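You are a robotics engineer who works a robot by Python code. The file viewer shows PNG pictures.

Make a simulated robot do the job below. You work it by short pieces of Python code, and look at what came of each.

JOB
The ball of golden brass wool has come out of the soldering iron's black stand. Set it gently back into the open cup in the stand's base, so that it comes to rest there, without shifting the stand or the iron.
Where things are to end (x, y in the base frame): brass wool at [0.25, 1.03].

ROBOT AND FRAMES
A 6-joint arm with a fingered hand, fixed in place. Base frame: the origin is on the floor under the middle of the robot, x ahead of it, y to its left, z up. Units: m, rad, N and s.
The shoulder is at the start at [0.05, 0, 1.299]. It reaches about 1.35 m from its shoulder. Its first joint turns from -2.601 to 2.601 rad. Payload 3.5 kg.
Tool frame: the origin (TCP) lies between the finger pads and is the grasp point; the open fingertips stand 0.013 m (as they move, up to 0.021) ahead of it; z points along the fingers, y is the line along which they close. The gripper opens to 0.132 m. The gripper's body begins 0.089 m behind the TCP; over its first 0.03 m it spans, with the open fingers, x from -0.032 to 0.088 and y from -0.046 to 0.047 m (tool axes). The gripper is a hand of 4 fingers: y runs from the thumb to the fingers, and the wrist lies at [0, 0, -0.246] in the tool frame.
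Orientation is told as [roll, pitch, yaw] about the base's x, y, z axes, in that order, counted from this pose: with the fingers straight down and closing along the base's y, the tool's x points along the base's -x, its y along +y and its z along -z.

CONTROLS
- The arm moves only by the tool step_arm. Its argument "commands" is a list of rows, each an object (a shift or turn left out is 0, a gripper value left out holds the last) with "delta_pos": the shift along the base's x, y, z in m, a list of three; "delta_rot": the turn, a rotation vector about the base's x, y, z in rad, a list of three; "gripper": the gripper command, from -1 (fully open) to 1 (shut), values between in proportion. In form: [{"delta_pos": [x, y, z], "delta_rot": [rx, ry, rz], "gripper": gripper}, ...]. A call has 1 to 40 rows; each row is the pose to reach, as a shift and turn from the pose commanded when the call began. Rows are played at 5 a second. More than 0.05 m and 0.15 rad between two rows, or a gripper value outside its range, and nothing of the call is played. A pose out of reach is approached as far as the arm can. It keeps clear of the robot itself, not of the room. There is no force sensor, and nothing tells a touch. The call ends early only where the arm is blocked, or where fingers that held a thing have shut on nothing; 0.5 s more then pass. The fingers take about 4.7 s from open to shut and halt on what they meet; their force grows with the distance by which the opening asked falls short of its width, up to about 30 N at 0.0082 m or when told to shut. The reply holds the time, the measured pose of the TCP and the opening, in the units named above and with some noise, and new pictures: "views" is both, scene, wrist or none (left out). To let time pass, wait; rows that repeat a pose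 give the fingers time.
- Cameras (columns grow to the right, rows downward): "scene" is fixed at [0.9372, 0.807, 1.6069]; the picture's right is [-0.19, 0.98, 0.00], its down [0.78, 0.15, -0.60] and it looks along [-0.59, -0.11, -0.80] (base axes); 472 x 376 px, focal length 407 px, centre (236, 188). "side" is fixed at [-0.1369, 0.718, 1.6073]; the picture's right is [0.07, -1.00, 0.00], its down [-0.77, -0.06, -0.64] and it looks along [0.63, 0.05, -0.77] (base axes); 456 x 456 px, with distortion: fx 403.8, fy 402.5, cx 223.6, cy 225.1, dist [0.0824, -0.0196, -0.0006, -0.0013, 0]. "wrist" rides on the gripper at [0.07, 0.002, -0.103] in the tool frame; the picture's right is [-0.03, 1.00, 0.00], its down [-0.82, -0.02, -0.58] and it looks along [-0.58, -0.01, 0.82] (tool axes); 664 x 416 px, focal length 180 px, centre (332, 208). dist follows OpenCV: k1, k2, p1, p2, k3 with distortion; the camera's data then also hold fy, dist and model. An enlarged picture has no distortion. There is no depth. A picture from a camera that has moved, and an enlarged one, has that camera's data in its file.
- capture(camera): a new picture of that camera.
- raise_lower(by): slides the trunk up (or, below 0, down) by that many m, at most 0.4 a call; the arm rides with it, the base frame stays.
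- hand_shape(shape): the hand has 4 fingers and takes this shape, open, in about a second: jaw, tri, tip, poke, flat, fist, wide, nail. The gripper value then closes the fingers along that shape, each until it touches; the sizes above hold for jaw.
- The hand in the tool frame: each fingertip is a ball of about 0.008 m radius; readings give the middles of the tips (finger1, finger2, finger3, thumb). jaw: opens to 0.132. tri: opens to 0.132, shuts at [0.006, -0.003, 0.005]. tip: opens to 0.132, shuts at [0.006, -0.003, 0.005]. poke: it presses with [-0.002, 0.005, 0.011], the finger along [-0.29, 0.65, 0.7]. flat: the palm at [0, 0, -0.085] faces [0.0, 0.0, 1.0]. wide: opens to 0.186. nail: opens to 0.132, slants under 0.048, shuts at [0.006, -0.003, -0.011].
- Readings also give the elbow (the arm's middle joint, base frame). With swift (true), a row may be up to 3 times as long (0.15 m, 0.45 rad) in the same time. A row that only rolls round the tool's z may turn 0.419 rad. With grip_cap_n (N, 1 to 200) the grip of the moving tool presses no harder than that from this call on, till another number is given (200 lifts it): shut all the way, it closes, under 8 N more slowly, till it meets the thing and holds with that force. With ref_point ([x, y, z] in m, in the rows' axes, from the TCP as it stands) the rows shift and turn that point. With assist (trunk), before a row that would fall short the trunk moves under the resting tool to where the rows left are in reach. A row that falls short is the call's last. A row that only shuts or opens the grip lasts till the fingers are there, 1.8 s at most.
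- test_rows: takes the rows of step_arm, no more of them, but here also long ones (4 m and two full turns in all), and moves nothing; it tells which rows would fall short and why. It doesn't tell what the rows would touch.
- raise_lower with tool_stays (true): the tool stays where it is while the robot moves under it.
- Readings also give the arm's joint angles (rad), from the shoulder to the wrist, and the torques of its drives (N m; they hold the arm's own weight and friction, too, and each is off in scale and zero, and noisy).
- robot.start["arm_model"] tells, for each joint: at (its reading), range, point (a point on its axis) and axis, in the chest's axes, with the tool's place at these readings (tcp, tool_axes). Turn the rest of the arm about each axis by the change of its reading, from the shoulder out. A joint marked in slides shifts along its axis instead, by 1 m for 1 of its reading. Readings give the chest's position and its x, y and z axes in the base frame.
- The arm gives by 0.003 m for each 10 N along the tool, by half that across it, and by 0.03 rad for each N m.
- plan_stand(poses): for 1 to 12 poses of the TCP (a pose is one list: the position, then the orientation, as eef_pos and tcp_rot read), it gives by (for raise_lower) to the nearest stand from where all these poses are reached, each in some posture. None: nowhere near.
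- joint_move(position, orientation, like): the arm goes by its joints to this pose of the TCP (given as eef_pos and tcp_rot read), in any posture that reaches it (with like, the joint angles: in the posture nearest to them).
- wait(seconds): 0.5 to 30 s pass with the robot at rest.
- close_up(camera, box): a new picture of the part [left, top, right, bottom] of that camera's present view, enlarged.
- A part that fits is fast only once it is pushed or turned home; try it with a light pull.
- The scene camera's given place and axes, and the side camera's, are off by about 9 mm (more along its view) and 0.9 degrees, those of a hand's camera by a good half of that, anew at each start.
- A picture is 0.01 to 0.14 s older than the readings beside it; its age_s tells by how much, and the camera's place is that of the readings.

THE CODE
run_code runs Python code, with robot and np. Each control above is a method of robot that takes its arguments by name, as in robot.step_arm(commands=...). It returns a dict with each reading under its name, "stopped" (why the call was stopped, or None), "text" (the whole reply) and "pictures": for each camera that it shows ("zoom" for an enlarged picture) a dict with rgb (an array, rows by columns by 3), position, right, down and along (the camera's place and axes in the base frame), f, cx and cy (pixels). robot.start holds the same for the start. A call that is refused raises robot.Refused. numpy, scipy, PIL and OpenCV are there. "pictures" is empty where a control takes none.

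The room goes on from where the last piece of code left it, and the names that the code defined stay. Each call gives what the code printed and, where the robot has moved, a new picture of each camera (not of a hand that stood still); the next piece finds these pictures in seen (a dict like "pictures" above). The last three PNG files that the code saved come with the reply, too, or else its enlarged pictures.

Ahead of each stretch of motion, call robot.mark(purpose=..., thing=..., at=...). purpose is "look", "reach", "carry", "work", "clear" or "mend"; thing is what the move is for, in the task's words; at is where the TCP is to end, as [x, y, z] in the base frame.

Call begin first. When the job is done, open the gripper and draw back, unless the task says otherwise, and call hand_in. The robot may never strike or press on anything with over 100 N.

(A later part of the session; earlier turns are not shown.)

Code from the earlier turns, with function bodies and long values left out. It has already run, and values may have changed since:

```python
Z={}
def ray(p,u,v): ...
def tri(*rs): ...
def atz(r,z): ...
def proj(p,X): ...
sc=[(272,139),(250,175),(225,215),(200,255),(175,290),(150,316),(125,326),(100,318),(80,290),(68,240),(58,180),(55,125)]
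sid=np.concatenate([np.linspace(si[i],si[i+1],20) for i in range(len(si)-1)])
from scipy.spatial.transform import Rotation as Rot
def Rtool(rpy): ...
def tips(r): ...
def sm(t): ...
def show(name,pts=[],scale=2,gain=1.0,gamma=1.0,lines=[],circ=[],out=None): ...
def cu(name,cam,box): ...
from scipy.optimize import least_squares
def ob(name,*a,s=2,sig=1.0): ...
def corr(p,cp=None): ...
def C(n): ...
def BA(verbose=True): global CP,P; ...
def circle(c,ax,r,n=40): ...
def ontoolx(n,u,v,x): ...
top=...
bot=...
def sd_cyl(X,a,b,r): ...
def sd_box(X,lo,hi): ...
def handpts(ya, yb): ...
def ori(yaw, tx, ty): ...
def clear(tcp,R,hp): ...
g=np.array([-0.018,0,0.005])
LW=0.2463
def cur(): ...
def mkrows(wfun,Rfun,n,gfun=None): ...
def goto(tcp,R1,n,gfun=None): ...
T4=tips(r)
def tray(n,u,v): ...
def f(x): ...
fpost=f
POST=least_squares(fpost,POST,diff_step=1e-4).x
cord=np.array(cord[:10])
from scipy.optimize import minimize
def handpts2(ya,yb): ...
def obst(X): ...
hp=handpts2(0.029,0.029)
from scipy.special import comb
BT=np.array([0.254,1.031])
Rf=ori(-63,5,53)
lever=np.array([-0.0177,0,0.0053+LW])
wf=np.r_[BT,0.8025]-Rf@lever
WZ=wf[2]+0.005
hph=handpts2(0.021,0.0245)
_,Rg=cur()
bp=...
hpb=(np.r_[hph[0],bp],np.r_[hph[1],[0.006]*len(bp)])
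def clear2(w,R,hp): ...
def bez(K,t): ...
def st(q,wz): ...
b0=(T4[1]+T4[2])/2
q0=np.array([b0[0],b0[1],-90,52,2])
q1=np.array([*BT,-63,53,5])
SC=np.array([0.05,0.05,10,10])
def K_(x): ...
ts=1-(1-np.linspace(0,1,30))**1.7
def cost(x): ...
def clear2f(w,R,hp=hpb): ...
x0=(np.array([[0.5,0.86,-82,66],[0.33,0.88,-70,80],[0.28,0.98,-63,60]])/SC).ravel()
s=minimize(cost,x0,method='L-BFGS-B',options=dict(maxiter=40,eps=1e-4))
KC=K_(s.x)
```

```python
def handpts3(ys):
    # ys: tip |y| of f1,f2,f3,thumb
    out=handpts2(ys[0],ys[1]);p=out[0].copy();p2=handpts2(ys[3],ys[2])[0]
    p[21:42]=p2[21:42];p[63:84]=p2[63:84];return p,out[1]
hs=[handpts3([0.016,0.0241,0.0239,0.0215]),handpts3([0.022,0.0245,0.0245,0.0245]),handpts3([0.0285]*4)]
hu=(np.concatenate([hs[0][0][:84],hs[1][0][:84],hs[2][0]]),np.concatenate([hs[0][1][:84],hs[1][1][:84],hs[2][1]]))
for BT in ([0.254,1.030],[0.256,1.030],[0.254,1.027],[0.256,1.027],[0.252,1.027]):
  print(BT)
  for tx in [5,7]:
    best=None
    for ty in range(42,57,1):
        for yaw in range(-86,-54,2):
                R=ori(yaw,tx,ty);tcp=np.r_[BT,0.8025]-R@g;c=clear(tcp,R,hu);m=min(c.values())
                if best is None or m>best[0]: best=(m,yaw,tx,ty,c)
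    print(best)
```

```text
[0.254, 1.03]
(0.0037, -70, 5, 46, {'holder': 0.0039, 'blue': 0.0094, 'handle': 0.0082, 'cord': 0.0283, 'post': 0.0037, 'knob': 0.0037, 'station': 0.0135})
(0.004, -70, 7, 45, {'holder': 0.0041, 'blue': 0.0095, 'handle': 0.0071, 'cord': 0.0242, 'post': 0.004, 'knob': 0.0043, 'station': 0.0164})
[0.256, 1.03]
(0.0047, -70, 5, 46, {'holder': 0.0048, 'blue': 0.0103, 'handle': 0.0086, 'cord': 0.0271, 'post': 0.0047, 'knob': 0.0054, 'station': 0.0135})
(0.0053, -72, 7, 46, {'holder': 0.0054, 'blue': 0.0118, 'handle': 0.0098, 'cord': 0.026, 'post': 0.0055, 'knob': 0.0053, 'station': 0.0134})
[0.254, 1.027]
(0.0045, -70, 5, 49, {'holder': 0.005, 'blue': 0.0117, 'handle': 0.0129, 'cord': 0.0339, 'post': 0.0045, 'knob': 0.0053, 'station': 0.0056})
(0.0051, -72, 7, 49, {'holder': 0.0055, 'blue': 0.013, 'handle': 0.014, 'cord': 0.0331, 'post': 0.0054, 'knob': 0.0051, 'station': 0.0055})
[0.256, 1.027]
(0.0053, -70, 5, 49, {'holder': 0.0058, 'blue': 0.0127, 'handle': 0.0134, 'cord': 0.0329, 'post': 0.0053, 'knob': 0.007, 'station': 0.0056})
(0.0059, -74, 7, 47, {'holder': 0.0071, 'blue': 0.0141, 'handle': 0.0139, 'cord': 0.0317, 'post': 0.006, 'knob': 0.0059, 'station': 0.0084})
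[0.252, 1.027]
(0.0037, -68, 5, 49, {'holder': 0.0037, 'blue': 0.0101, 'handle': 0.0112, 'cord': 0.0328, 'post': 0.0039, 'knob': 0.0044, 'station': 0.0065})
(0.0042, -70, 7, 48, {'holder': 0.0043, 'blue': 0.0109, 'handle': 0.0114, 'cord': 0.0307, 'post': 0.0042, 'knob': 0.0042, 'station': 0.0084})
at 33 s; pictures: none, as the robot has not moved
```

```python
BT=np.array([0.2555,1.028]);q1=np.array([*BT,-72,47.5,6]);Rf=ori(q1[2],q1[4],q1[3])
wf=np.r_[BT,0.8023]-Rf@lever;WZ=wf[2]+0.0015;print('wrist final',wf)
hpb=(np.r_[hs[0][0],bp],np.r_[hs[0][1],[0.006]*len(bp)])
x0=(np.array([[0.47,0.9,-82,58],[0.36,0.93,-80,75],[0.33,0.94,-78,70]])/SC).ravel()
s=minimize(cost,x0,method='L-BFGS-B',options=dict(maxiter=40,eps=1e-4));KC=K_(s.x);print(s.fun,KC)
for t in np.r_[np.linspace(0,0.8,11),np.linspace(0.84,1,17)]:
    q=bez(KC,t);w,R=st(q,WZ);c=clear2(w,R,hpb);print(round(t,2),w+R@lever,q[2:4].round(1),w[:2],sorted(c.items(),key=lambda a:a[1])[:3])
```

```text
wrist final [0.3338 0.872  0.9844]
0.9018146410947632 [[  0.6256   0.8432 -90.      52.       2.    ]
 [  0.5456   0.8751 -77.6451  54.7451   3.    ]
 [  0.4459   0.9117 -67.0075  65.8433   4.    ]
 [  0.3278   0.94   -64.8772  86.4425   5.    ]
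 [  0.2555   1.028  -72.      47.5      6.    ]]
0.0 [0.6256 0.8432 0.8171] [-90.  52.] [0.6344 0.6559] [('table', 0.0474), ('cord', 0.238), ('station', 0.2578)]
0.08 [0.5992 0.8536 0.8211] [-86.1  53.2] [0.6223 0.664 ] [('table', 0.0512), ('cord', 0.2134), ('station', 0.2337)]
0.16 [0.5714 0.8642 0.8273] [-82.5  55. ] [0.6086 0.6716] [('table', 0.057), ('cord', 0.1891), ('station', 0.2092)]
0.24 [0.5423 0.875  0.8354] [-79.1  57.4] [0.5933 0.6791] [('table', 0.0647), ('cord', 0.1631), ('station', 0.1846)]
0.32 [0.5119 0.8861 0.8452] [-76.1  60.1] [0.5762 0.6868] [('table', 0.0739), ('cord', 0.1377), ('station', 0.1594)]
0.4 [0.4806 0.8975 0.8558] [-73.5  62.9] [0.5571 0.6954] [('table', 0.084), ('cord', 0.114), ('station', 0.1317)]
0.48 [0.4487 0.9095 0.8661] [-71.3  65.6] [0.5358 0.7054] [('cord', 0.0917), ('table', 0.0938), ('station', 0.1031)]
0.56 [0.4164 0.9223 0.8746] [-69.7  67.8] [0.512  0.7172] [('cord', 0.0684), ('station', 0.076), ('table', 0.102)]
0.64 [0.3843 0.9364 0.8794] [-68.7  69. ] [0.4857 0.7314] [('cord', 0.0508), ('station', 0.0513), ('handle', 0.0842)]
0.72 [0.3528 0.9521 0.8785] [-68.3  68.7] [0.4568 0.7489] [('station', 0.0312), ('cord', 0.0365), ('handle', 0.0543)]
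0.8 [0.3224 0.9699 0.8696] [-68.5  66.5] [0.4252 0.7711] [('station', 0.024), ('cord', 0.0263), ('handle', 0.0314)]
0.84 [0.3078 0.9798 0.8616] [-68.8  64.4] [0.4085 0.7848] [('station', 0.0214), ('handle', 0.0241), ('cord', 0.0263)]
0.85 [0.3042 0.9824 0.8591] [-69.   63.7] [0.4042 0.7886] [('station', 0.0207), ('handle', 0.0225), ('cord', 0.0259)]
0.86 [0.3007 0.985  0.8566] [-69.1  63. ] [0.3998 0.7925] [('station', 0.0198), ('handle', 0.0211), ('cord', 0.0255)]
0.87 [0.2972 0.9877 0.8538] [-69.2  62.3] [0.3954 0.7966] [('station', 0.0191), ('handle', 0.0198), ('cord', 0.0253)]
0.88 [0.2937 0.9905 0.8509] [-69.4  61.5] [0.391  0.8009] [('station', 0.0183), ('handle', 0.0185), ('cord', 0.0255)]
0.89 [0.2903 0.9933 0.8478] [-69.5  60.7] [0.3865 0.8054] [('handle', 0.0173), ('station', 0.0175), ('cord', 0.0254)]
0.9 [0.2869 0.9961 0.8445] [-69.7  59.8] [0.3819 0.8101] [('handle', 0.0161), ('station', 0.0169), ('cord', 0.0252)]
0.91 [0.2836 0.999  0.8411] [-69.9  58.8] [0.3773 0.815 ] [('handle', 0.015), ('station', 0.0169), ('blue', 0.0225)]
0.92 [0.2803 1.002  0.8376] [-70.1  57.8] [0.3727 0.8201] [('handle', 0.014), ('station', 0.0171), ('blue', 0.018)]
0.93 [0.277  1.005  0.8338] [-70.3  56.7] [0.368  0.8256] [('handle', 0.0131), ('blue', 0.0143), ('station', 0.0176)]
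0.94 [0.2738 1.0081 0.8299] [-70.5  55.6] [0.3633 0.8312] [('blue', 0.0118), ('handle', 0.0125), ('station', 0.0169)]
0.95 [0.2706 1.0113 0.8259] [-70.7  54.4] [0.3585 0.8372] [('blue', 0.0107), ('handle', 0.012), ('station', 0.0141)]
0.96 [0.2675 1.0145 0.8217] [-70.9  53.2] [0.3536 0.8435] [('blue', 0.0101), ('handle', 0.0119), ('station', 0.0119)]
0.97 [0.2644 1.0178 0.8174] [-71.2  51.9] [0.3487 0.8501] [('station', 0.0098), ('blue', 0.0101), ('handle', 0.0121)]
0.98 [0.2614 1.0211 0.813 ] [-71.5  50.5] [0.3438 0.857 ] [('station', 0.0083), ('stand', 0.0089), ('holder', 0.009)]
0.99 [0.2584 1.0245 0.8084] [-71.7  49. ] [0.3388 0.8643] [('stand', 0.0042), ('holder', 0.0055), ('station', 0.0077)]
1.0 [0.2555 1.028  0.8038] [-72.   47.5] [0.3338 0.872 ] [('stand', -0.0007), ('holder', 0.005), ('knob', 0.0084)]
at 33 s; pictures: none, as the robot has not moved
```

```python
tcp_place=wf+LW*Rf[:,2]
robot.mark(purpose='carry',thing='brass wool',at=tcp_place.tolist())
p0,Rc=cur();w0=p0-LW*Rc[:,2];print(w0)
r=robot.raise_lower(by=float(WZ-w0[2]));last=r;print(r['text']);H5=r;print(tips(r))
cu('wr_5','wrist',[245,140,435,259]);cu('sc_5','scene',[235,250,325,330])
for n in ['wr_5','sc_5']: show(n,gain=1.3,gamma=0.8)
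```

```text
[0.6344 0.6559 0.93  ]
time: 34.7
eef_pos: [0.6261, 0.85, 0.8351]
tcp_rot: [-0.037, 0.906, -1.573]
opening: 0.0325
shape: tip
fingertips: [[0.0175, 0.0159, 0.003], [-0.0178, 0.0241, 0.0052], [-0.0176, -0.0239, 0.0054], [0.0182, -0.0215, 0.0043]]
joint angles: [-0.843, 0.0, 0.204, 0.195, 0.728, -0.97, 0.593]
joint torques: [0.27, 0.01, -0.05, -0.4, 0.73, 0.69, -0.05]
elbow: [0.5672, 0.5816, 0.9852]
trunk travel left (down, up): [-0.651, 0.319]
chest position: [-0.0004, 0.0009, 0.9875]
chest axes: [[1.0, 0.0, 0.0], [0.0, 1.0, 0.0], [0.0, 0.0, 1.0]]
[[0.6419 0.8636 0.8467]
 [0.65   0.8438 0.8173]
 [0.602  0.8427 0.8185]
 [0.6045 0.864  0.8473]]
at 36 s; pictures: scene, wrist, side, wr_5.png, sc_5.png
```

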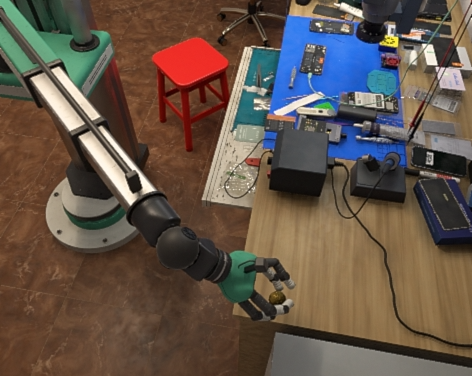

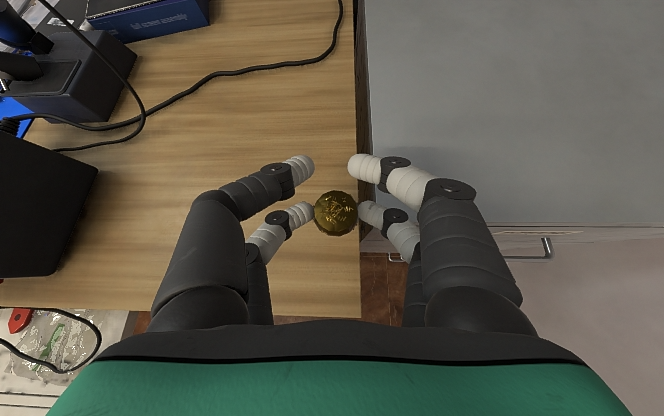

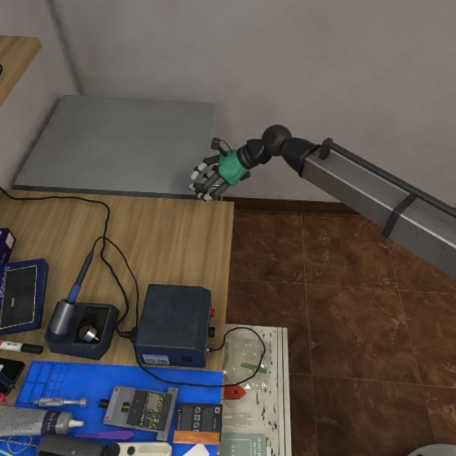

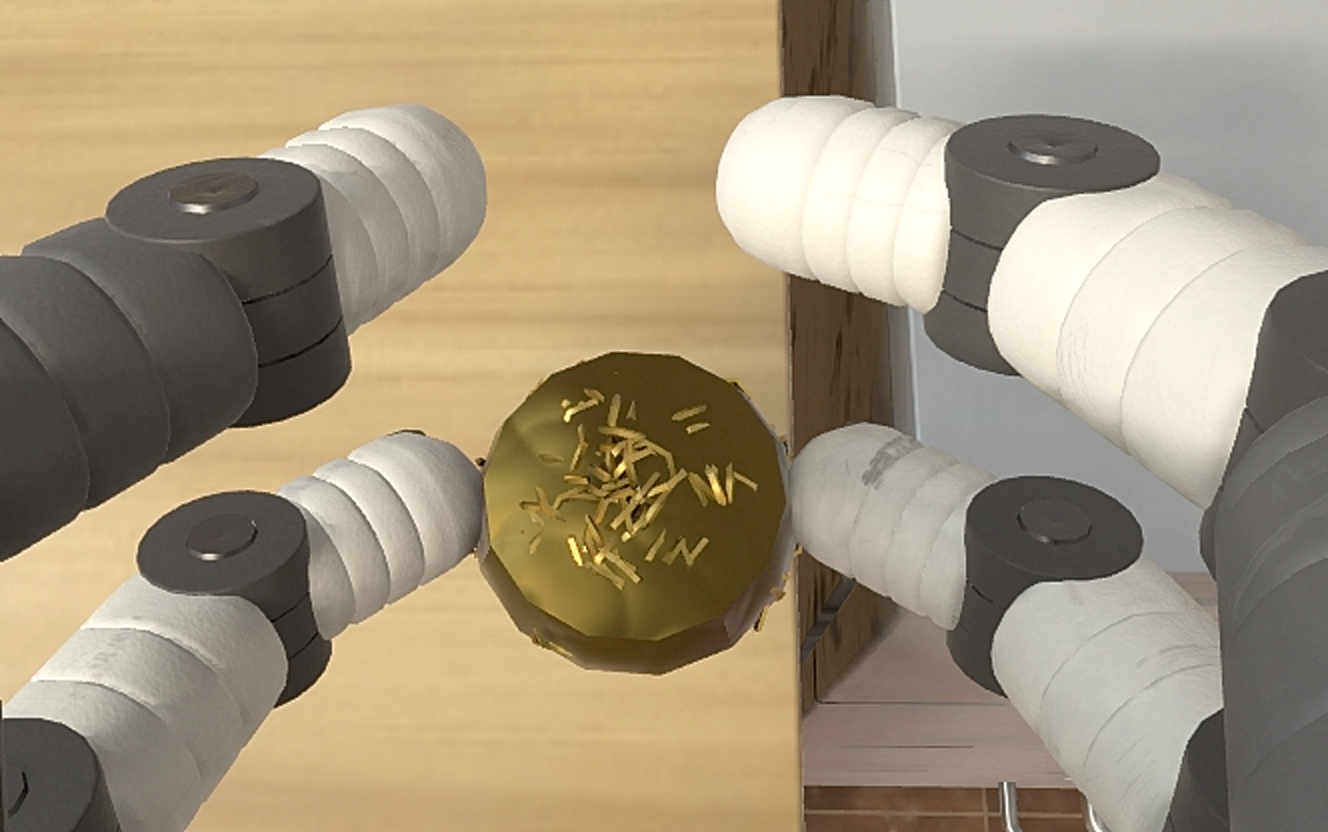

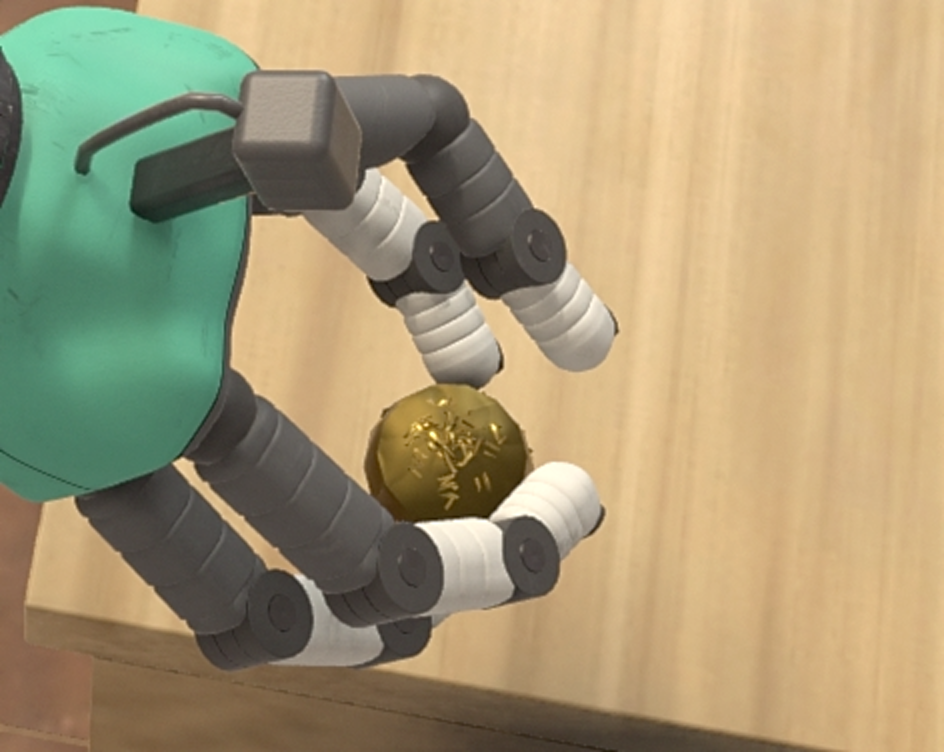

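```python
TM=0.86
rows=mkrows(lambda t:st(bez(KC,TM*sm(t)),WZ)[0],lambda t:st(bez(KC,TM*sm(t)),WZ)[1],26)
t=robot.test_rows(commands=rows);print(t['text'])
if t['text'].startswith('every'):
    r=robot.step_arm(commands=rows);last=r;print(r['text']);H6=r;T6=tips(r);print(T6,(T6[1]+T6[2])/2)
    w,R=st(bez(KC,TM),WZ);print('aim',w+LW*R[:,2],w+R@lever,'rot err',Rot.from_matrix(cur()[1]@R.T).as_rotvec())
    cu('wr_6','wrist',[170,10,500,217]);cu('sc_6','scene',[300,125,425,225]);cu('si_6','side',[40,235,180,375])
    for n in ['wr_6','sc_6','si_6']:
        c=C(n);show(n,[proj(c,P[k]) for k in ['rimA','rimB','rimC','rimD','b_top','b_top2','mouth','ironend','bluetop','postfoot','pin']],circ=[(proj(c,t),0.008*c['f']/((t-c['position'])@c['along'])) for t in T6],gain=1.6,gamma=0.75)
```

```text
every row is in reach
fingertips at the last pose, as now bent (base frame): [[0.31, 1.006, 0.889], [0.322, 0.996, 0.856], [0.279, 0.975, 0.858], [0.276, 0.991, 0.89]]
time: 43.6
eef_pos: [0.2987, 0.9897, 0.8745]
tcp_rot: [-0.095, 1.099, -1.204]
opening: 0.0325
shape: tip
fingertips: [[0.0175, 0.0159, 0.003], [-0.0178, 0.0241, 0.0052], [-0.0176, -0.0239, 0.0054], [0.0182, -0.0215, 0.0043]]
joint angles: [-1.155, 0.0, 0.197, 0.19, 0.993, -0.974, 0.4]
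joint torques: [0.16, 0.02, 0.28, -0.17, 0.88, 0.41, -0.03]
elbow: [0.3584, 0.6998, 0.9841]
joints allow a turn about the tool's z of: [2.618, -3.316]
trunk travel left (down, up): [-0.651, 0.319]
chest position: [-0.0004, 0.0009, 0.9874]
chest axes: [[1.0, 0.0, 0.0], [0.0, 1.0, 0.0], [0.0, 0.0, 1.0]]
[[0.3089 1.0064 0.888 ]
 [0.3212 0.9968 0.8553]
 [0.2779 0.9761 0.8574]
 [0.2747 0.9915 0.8897]] [0.2995 0.9864 0.8563]
aim [0.3    0.9883 0.8747] [0.3007 0.985  0.8566] rot err [-0.0011 -0.0004  0.0019]
at 45 s; pictures: scene, wrist, side, wr_6.png, sc_6.png, si_6.png
```

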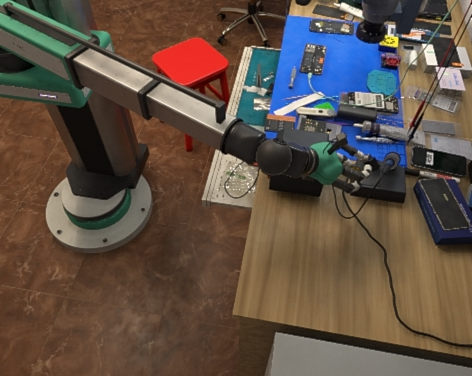

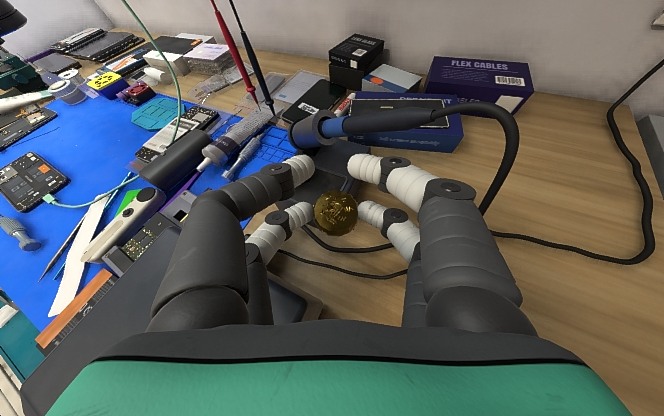

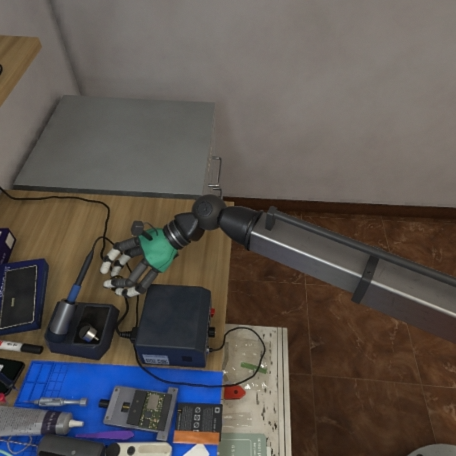

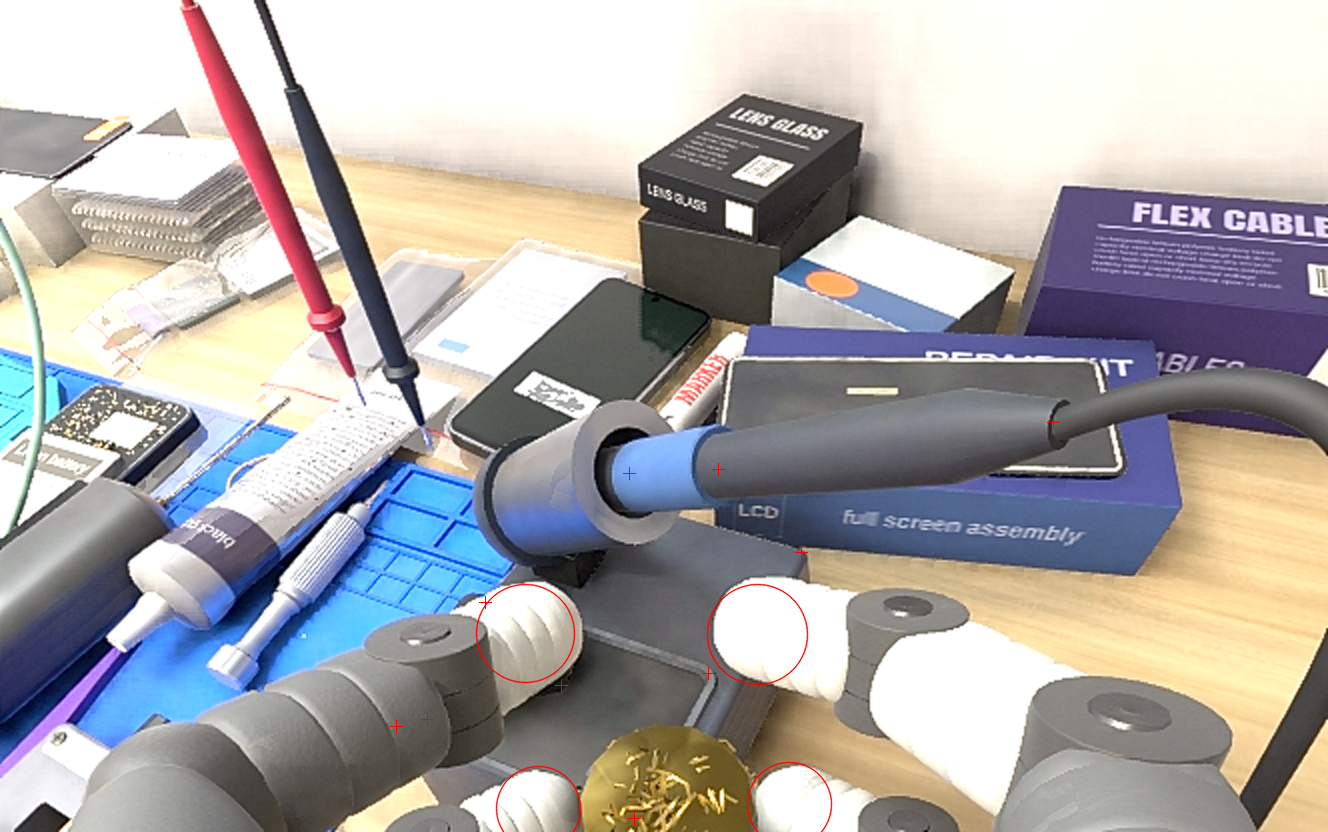

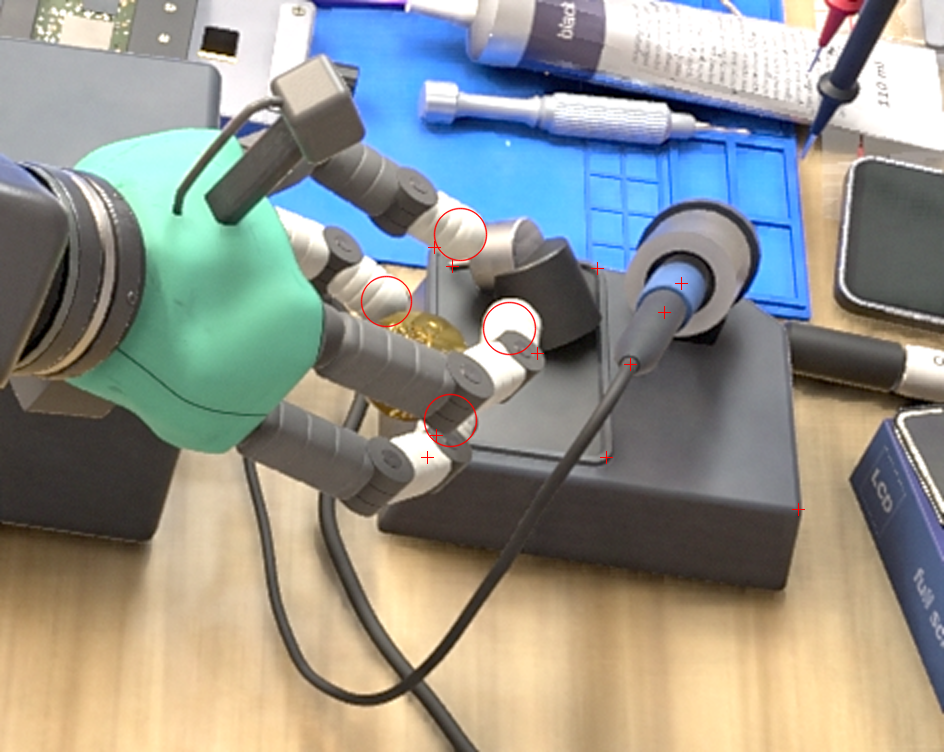

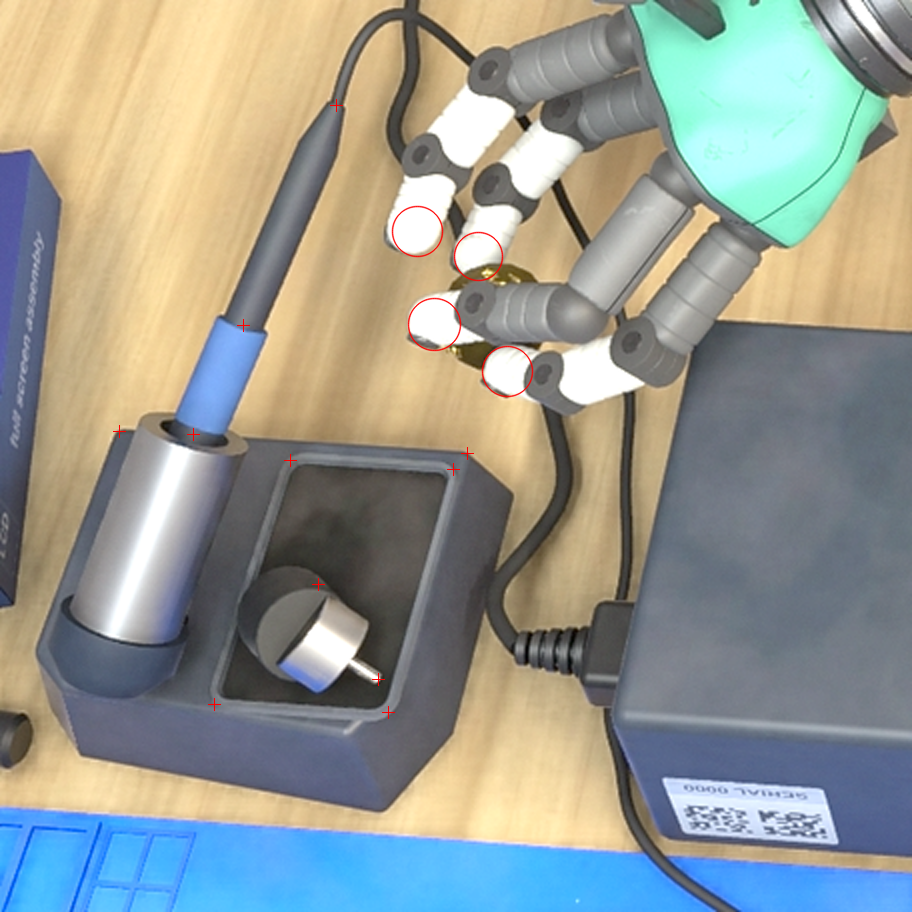

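```python
ff=lambda t:bez(KC,TM+(1-TM)*(1-(1-sm(t))**1.4))
rows=mkrows(lambda t:st(ff(t),WZ)[0],lambda t:st(ff(t),WZ)[1],18)
t=robot.test_rows(commands=rows);print(t['text'])
def look(tag):
    T=tips(last)
    cu('wr_'+tag,'wrist',[225,115,445,253]);cu('sc_'+tag,'scene',[335,145,410,205]);cu('si_'+tag,'side',[55,275,145,365])
    for n in ['wr_'+tag,'sc_'+tag,'si_'+tag]:
        c=C(n);show(n,[proj(c,P[k]) for k in ['rimA','rimB','rimC','rimD','b_top','b_top2','mouth','ironend','bluetop','postfoot','pin']],gain=1.35,gamma=0.75)
if t['text'].startswith('every'):
    r=robot.step_arm(commands=rows);last=r;print(r['text']);H7=r;T7=tips(r);print(T7,(T7[1]+T7[2])/2)
    w,R=st(q1,WZ);print('aim',w+LW*R[:,2],w+R@lever,'rot err',Rot.from_matrix(cur()[1]@R.T).as_rotvec())
    print(clear(*cur(),hu))
    look('7')
```

```text
every row is in reach
fingertips at the last pose, as now bent (base frame): [[0.265, 1.055, 0.831], [0.279, 1.036, 0.803], [0.235, 1.018, 0.806], [0.23, 1.042, 0.833]]
time: 50.9
eef_pos: [0.2548, 1.036, 0.8213]
tcp_rot: [-0.103, 0.832, -1.254]
opening: 0.0325
shape: tip
fingertips: [[0.0175, 0.0159, 0.003], [-0.0178, 0.0241, 0.0052], [-0.0176, -0.0239, 0.0054], [0.0182, -0.0215, 0.0043]]
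joint angles: [-1.255, 0.0, 0.222, 0.215, 0.66, -1.009, 0.696]
joint torques: [-0.28, 0.03, -0.2, -0.36, 0.59, 0.52, 0.05]
elbow: [0.3065, 0.7765, 0.9863]
joints allow a turn about the tool's z of: [2.269, -3.665]
trunk travel left (down, up): [-0.651, 0.319]
chest position: [0.0005, 0.0, 0.9852]
chest axes: [[1.0, 0.0, 0.0], [0.0, 1.0, 0.0], [0.0, 0.0, 1.0]]
[[0.2648 1.0553 0.8311]
 [0.279  1.0373 0.803 ]
 [0.2347 1.0192 0.8063]
 [0.2298 1.0423 0.8334]] [0.2569 1.0282 0.8047]
aim [0.2535 1.0358 0.8204] [0.2555 1.028  0.8038] rot err [ 0.0032 -0.0002  0.0014]
{'holder': 0.0048, 'blue': 0.0116, 'handle': 0.0113, 'cord': 0.0302, 'post': 0.0075, 'knob': 0.007, 'station': 0.0097}
at 52 s; pictures: scene, wrist, side, wr_7.png, sc_7.png, si_7.png
```

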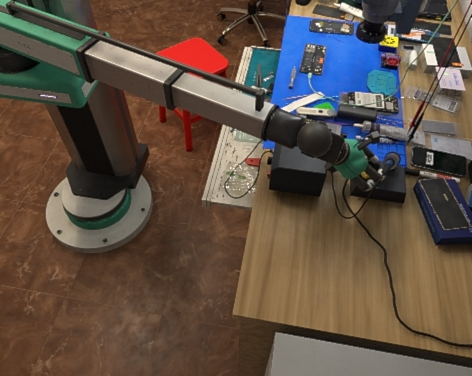

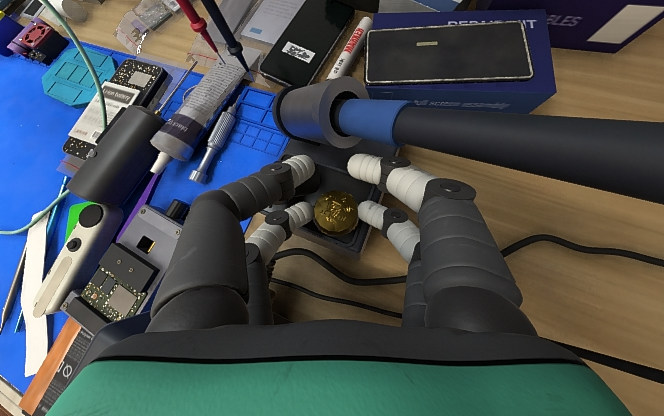

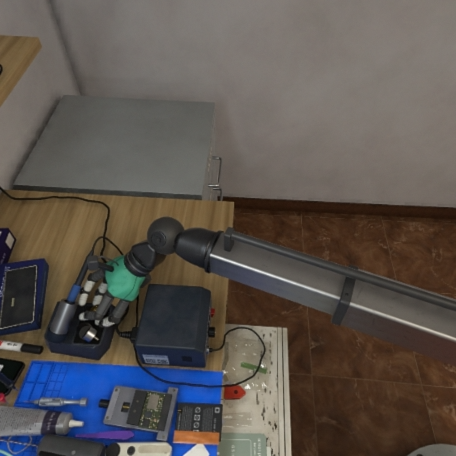

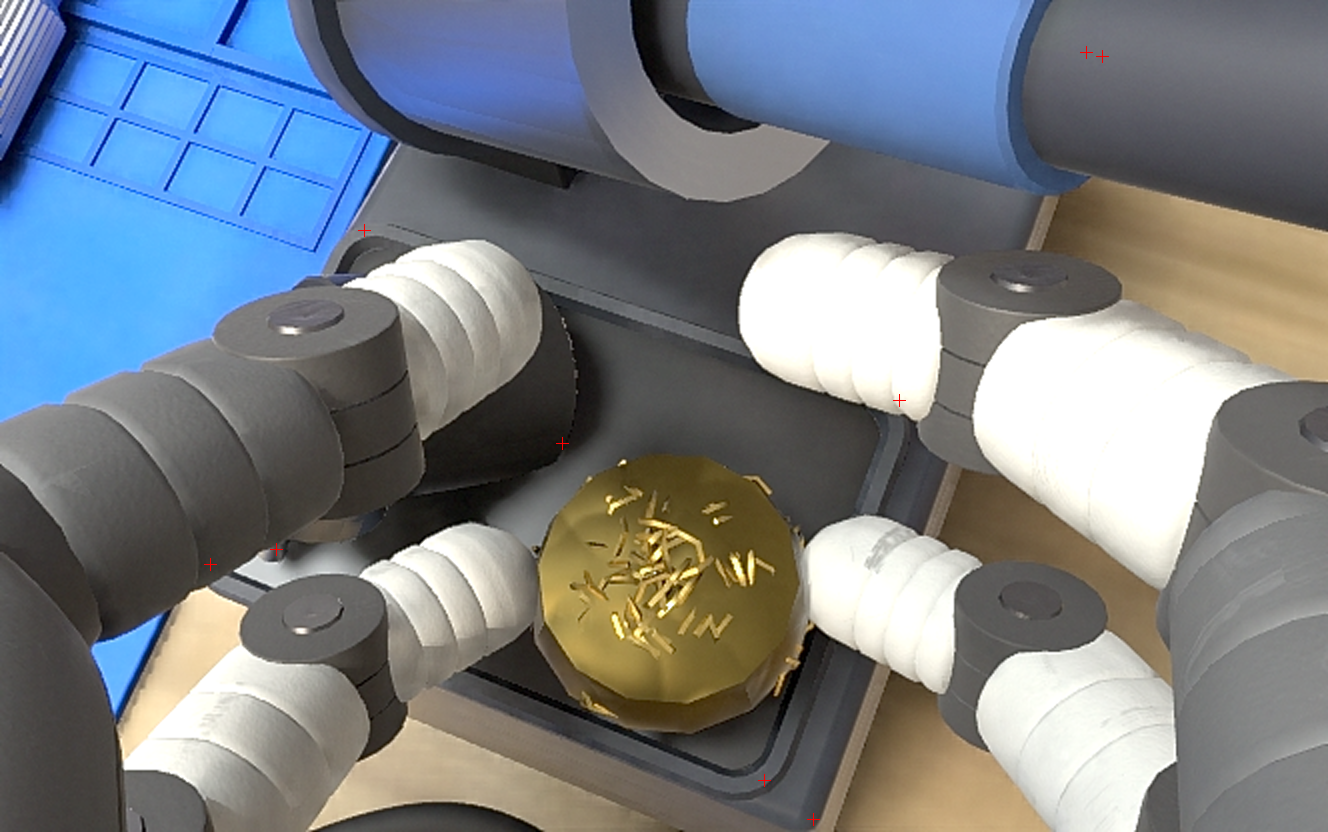

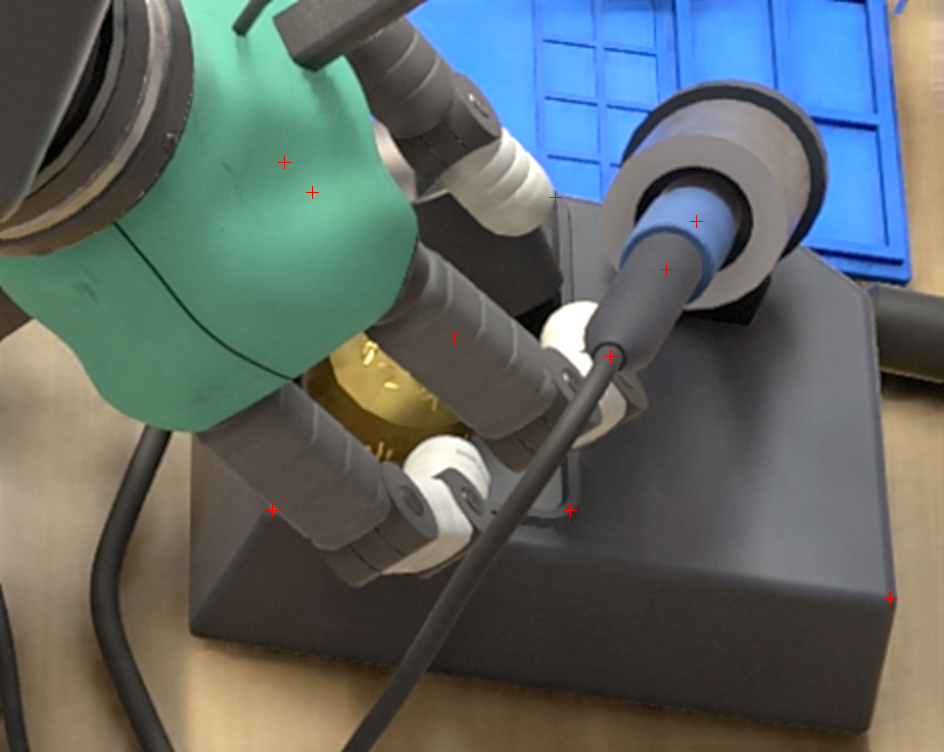

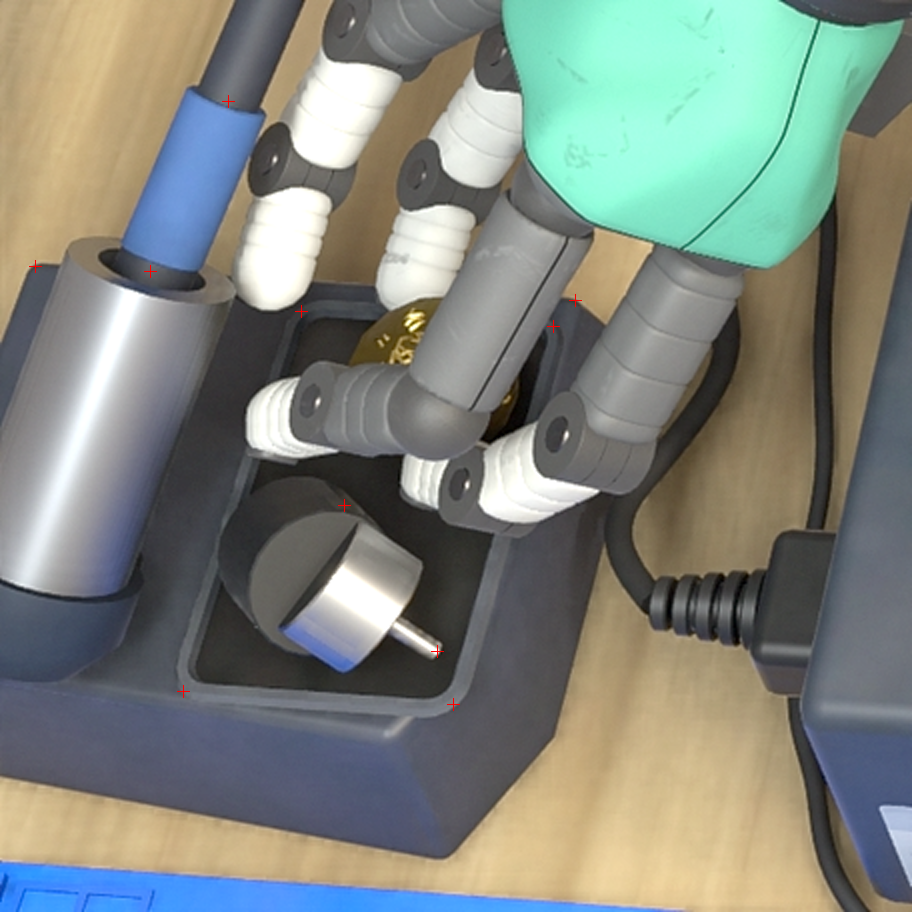

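```python
p0,Rc=cur();wz=(p0-LW*Rc[:,2])[2]
q2=np.array([0.2548,1.0288,-72,46.7,5.7]);w2,R2=st(q2,wz);print(w2+R2@lever,clear(w2+LW*R2[:,2],R2,hu))
rows=goto(w2+LW*R2[:,2],R2,5)
r=robot.step_arm(commands=rows);last=r;print(r['text']);T8=tips(r);print(T8,(T8[1]+T8[2])/2)
print(clear(*cur(),hu));look('8')
```

```text
[0.2548 1.0288 0.8017] {'holder': 0.0061, 'blue': 0.0123, 'handle': 0.0119, 'cord': 0.0308, 'post': 0.004, 'knob': 0.0046, 'station': 0.0099}
time: 55.8
eef_pos: [0.2527, 1.0362, 0.819]
tcp_rot: [-0.095, 0.814, -1.253]
opening: 0.0325
shape: tip
fingertips: [[0.0175, 0.0159, 0.003], [-0.0183, 0.0232, 0.004], [-0.0176, -0.0239, 0.0054], [0.0182, -0.0215, 0.0043]]
joint angles: [-1.26, 0.0, 0.223, 0.215, 0.634, -1.011, 0.714]
joint torques: [-0.18, 0.02, -0.2, -0.23, 0.11, 0.23, 0.06]
elbow: [0.2986, 0.7818, 0.986]
joints allow a turn about the tool's z of: [2.269, -3.665]
trunk travel left (down, up): [-0.651, 0.319]
chest position: [0.0004, -0.0003, 0.9853]
chest axes: [[1.0, 0.0, 0.0001], [0.0, 1.0, 0.0003], [-0.0001, -0.0003, 1.0]]
[[0.2627 1.0556 0.8286]
 [0.2768 1.0356 0.8015]
 [0.2327 1.0193 0.8041]
 [0.2276 1.0428 0.8307]] [0.2547 1.0275 0.8028]
{'holder': 0.0057, 'blue': 0.0118, 'handle': 0.0115, 'cord': 0.0312, 'post': 0.0045, 'knob': 0.005, 'station': 0.01}
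at 57 s; pictures: scene, wrist, side, wr_8.png, sc_8.png, si_8.png
```

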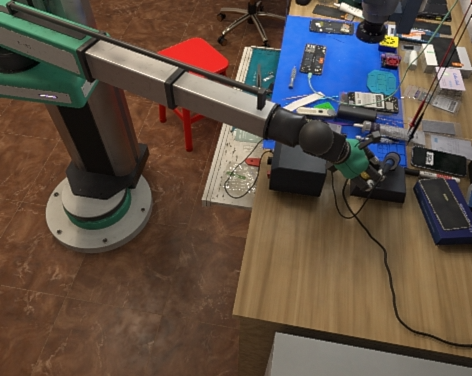

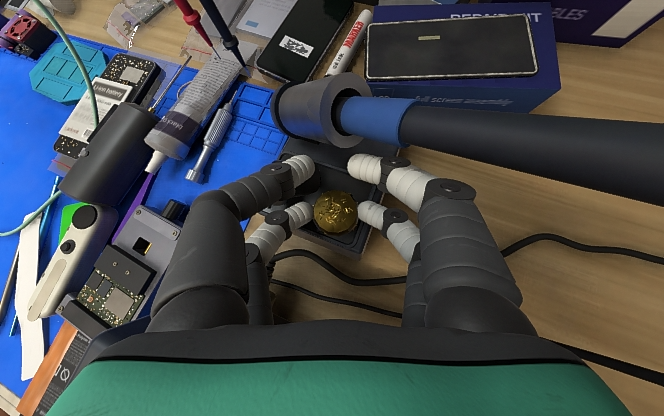

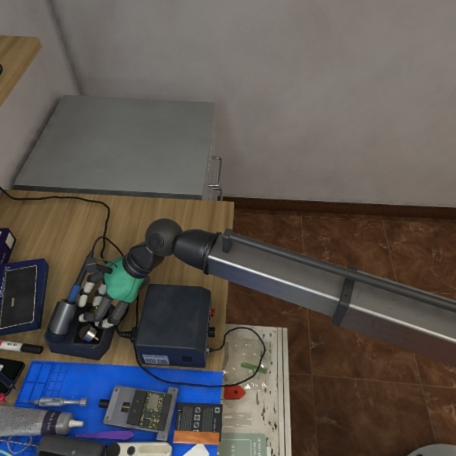

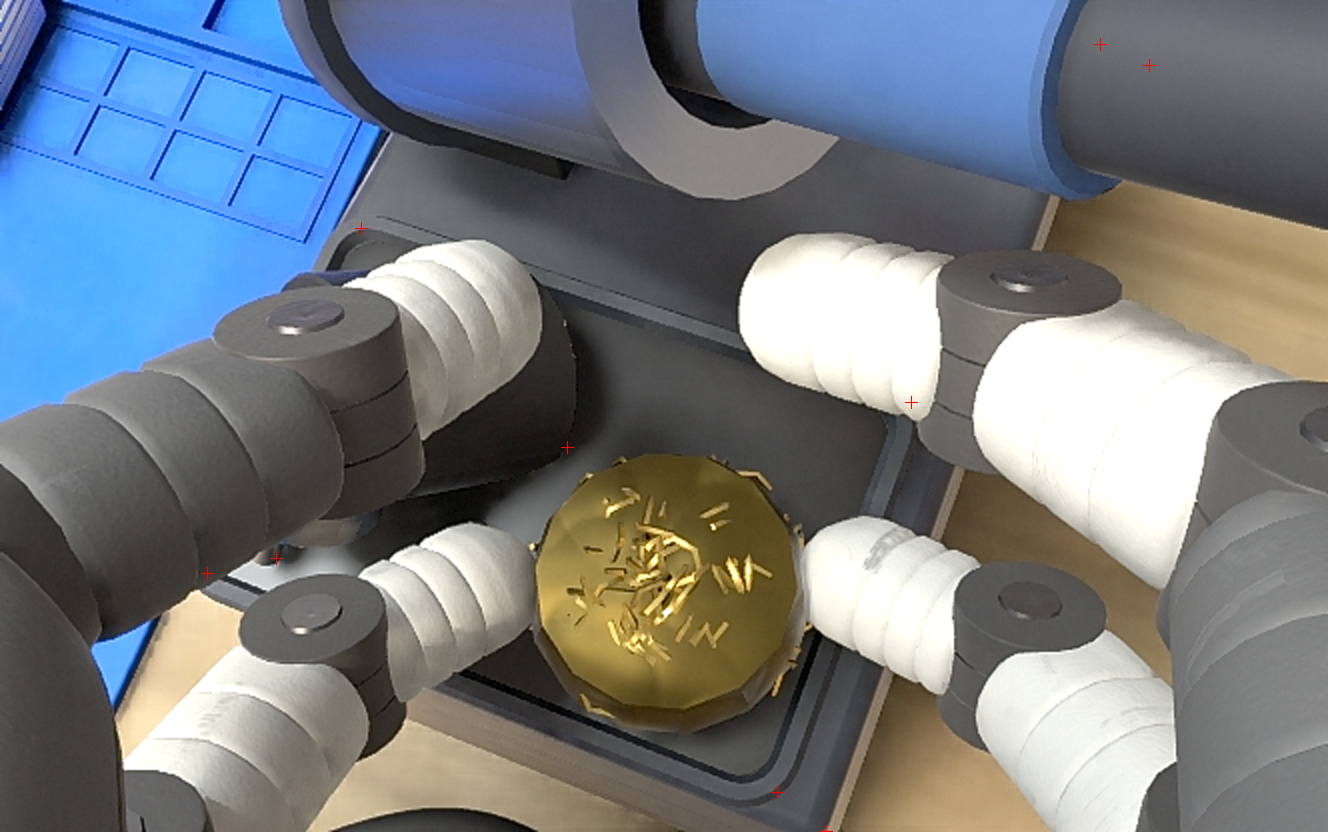

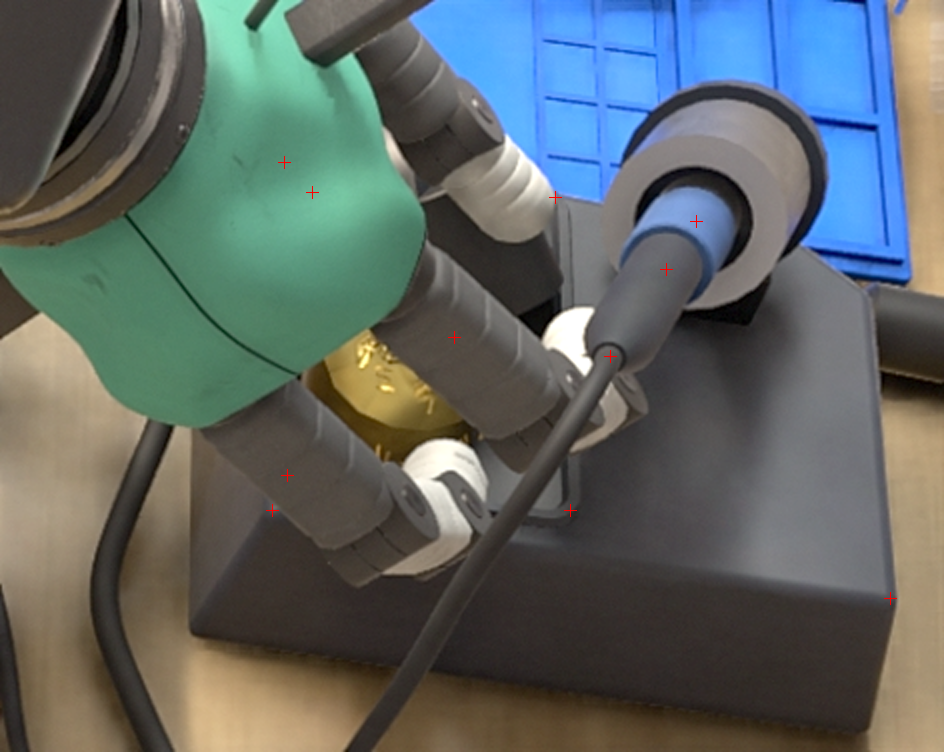

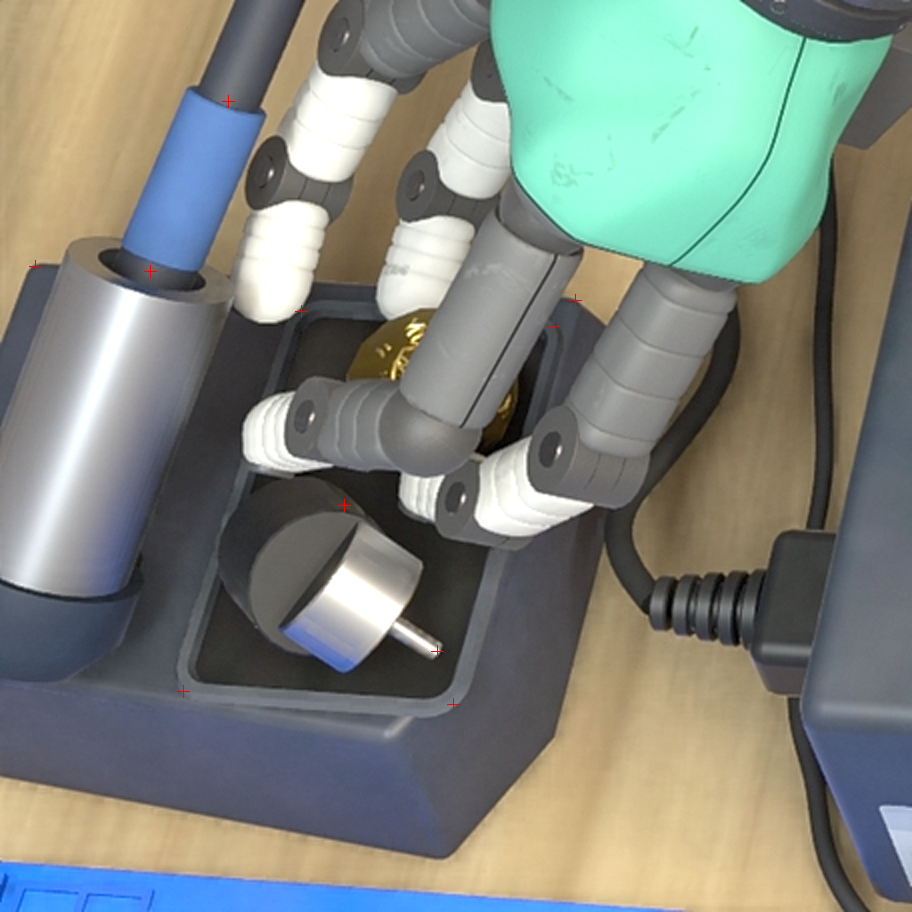

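```python
w_end,R_end=st(bez(KC,0.45),wz)
robot.mark(purpose='clear',thing='brass wool',at=(w_end+LW*R_end[:,2]).tolist())
r=robot.step_arm(commands=[{'gripper':0.36}]);last=r;print(r['text']);T9=tips(r);print(T9)
look('9')
```

```text
time: 58.9
eef_pos: [0.2523, 1.0361, 0.8178]
tcp_rot: [-0.095, 0.814, -1.253]
opening: 0.0423
shape: tip
fingertips: [[0.0177, 0.0283, 0.005], [-0.0177, 0.0272, 0.0052], [-0.0182, -0.0288, 0.006], [0.0176, -0.0287, 0.0049]]
joint angles: [-1.26, 0.0, 0.223, 0.215, 0.634, -1.011, 0.714]
joint torques: [1.32, 0.02, 0.88, 0.83, -0.21, 0.4, 0.11]
elbow: [0.2986, 0.7818, 0.986]
joints allow a turn about the tool's z of: [2.269, -3.665]
trunk travel left (down, up): [-0.651, 0.319]
chest position: [0.0003, -0.0005, 0.9853]
chest axes: [[1.0, 0.0, 0.0002], [0.0, 1.0, 0.0006], [-0.0002, -0.0006, 1.0]]
[[0.2731 1.0616 0.8254]
 [0.2796 1.0382 0.7996]
 [0.2277 1.0173 0.8023]
 [0.2205 1.04   0.8291]]
at 59 s; pictures: scene, wrist, side, wr_9.png, sc_9.png, si_9.png
```

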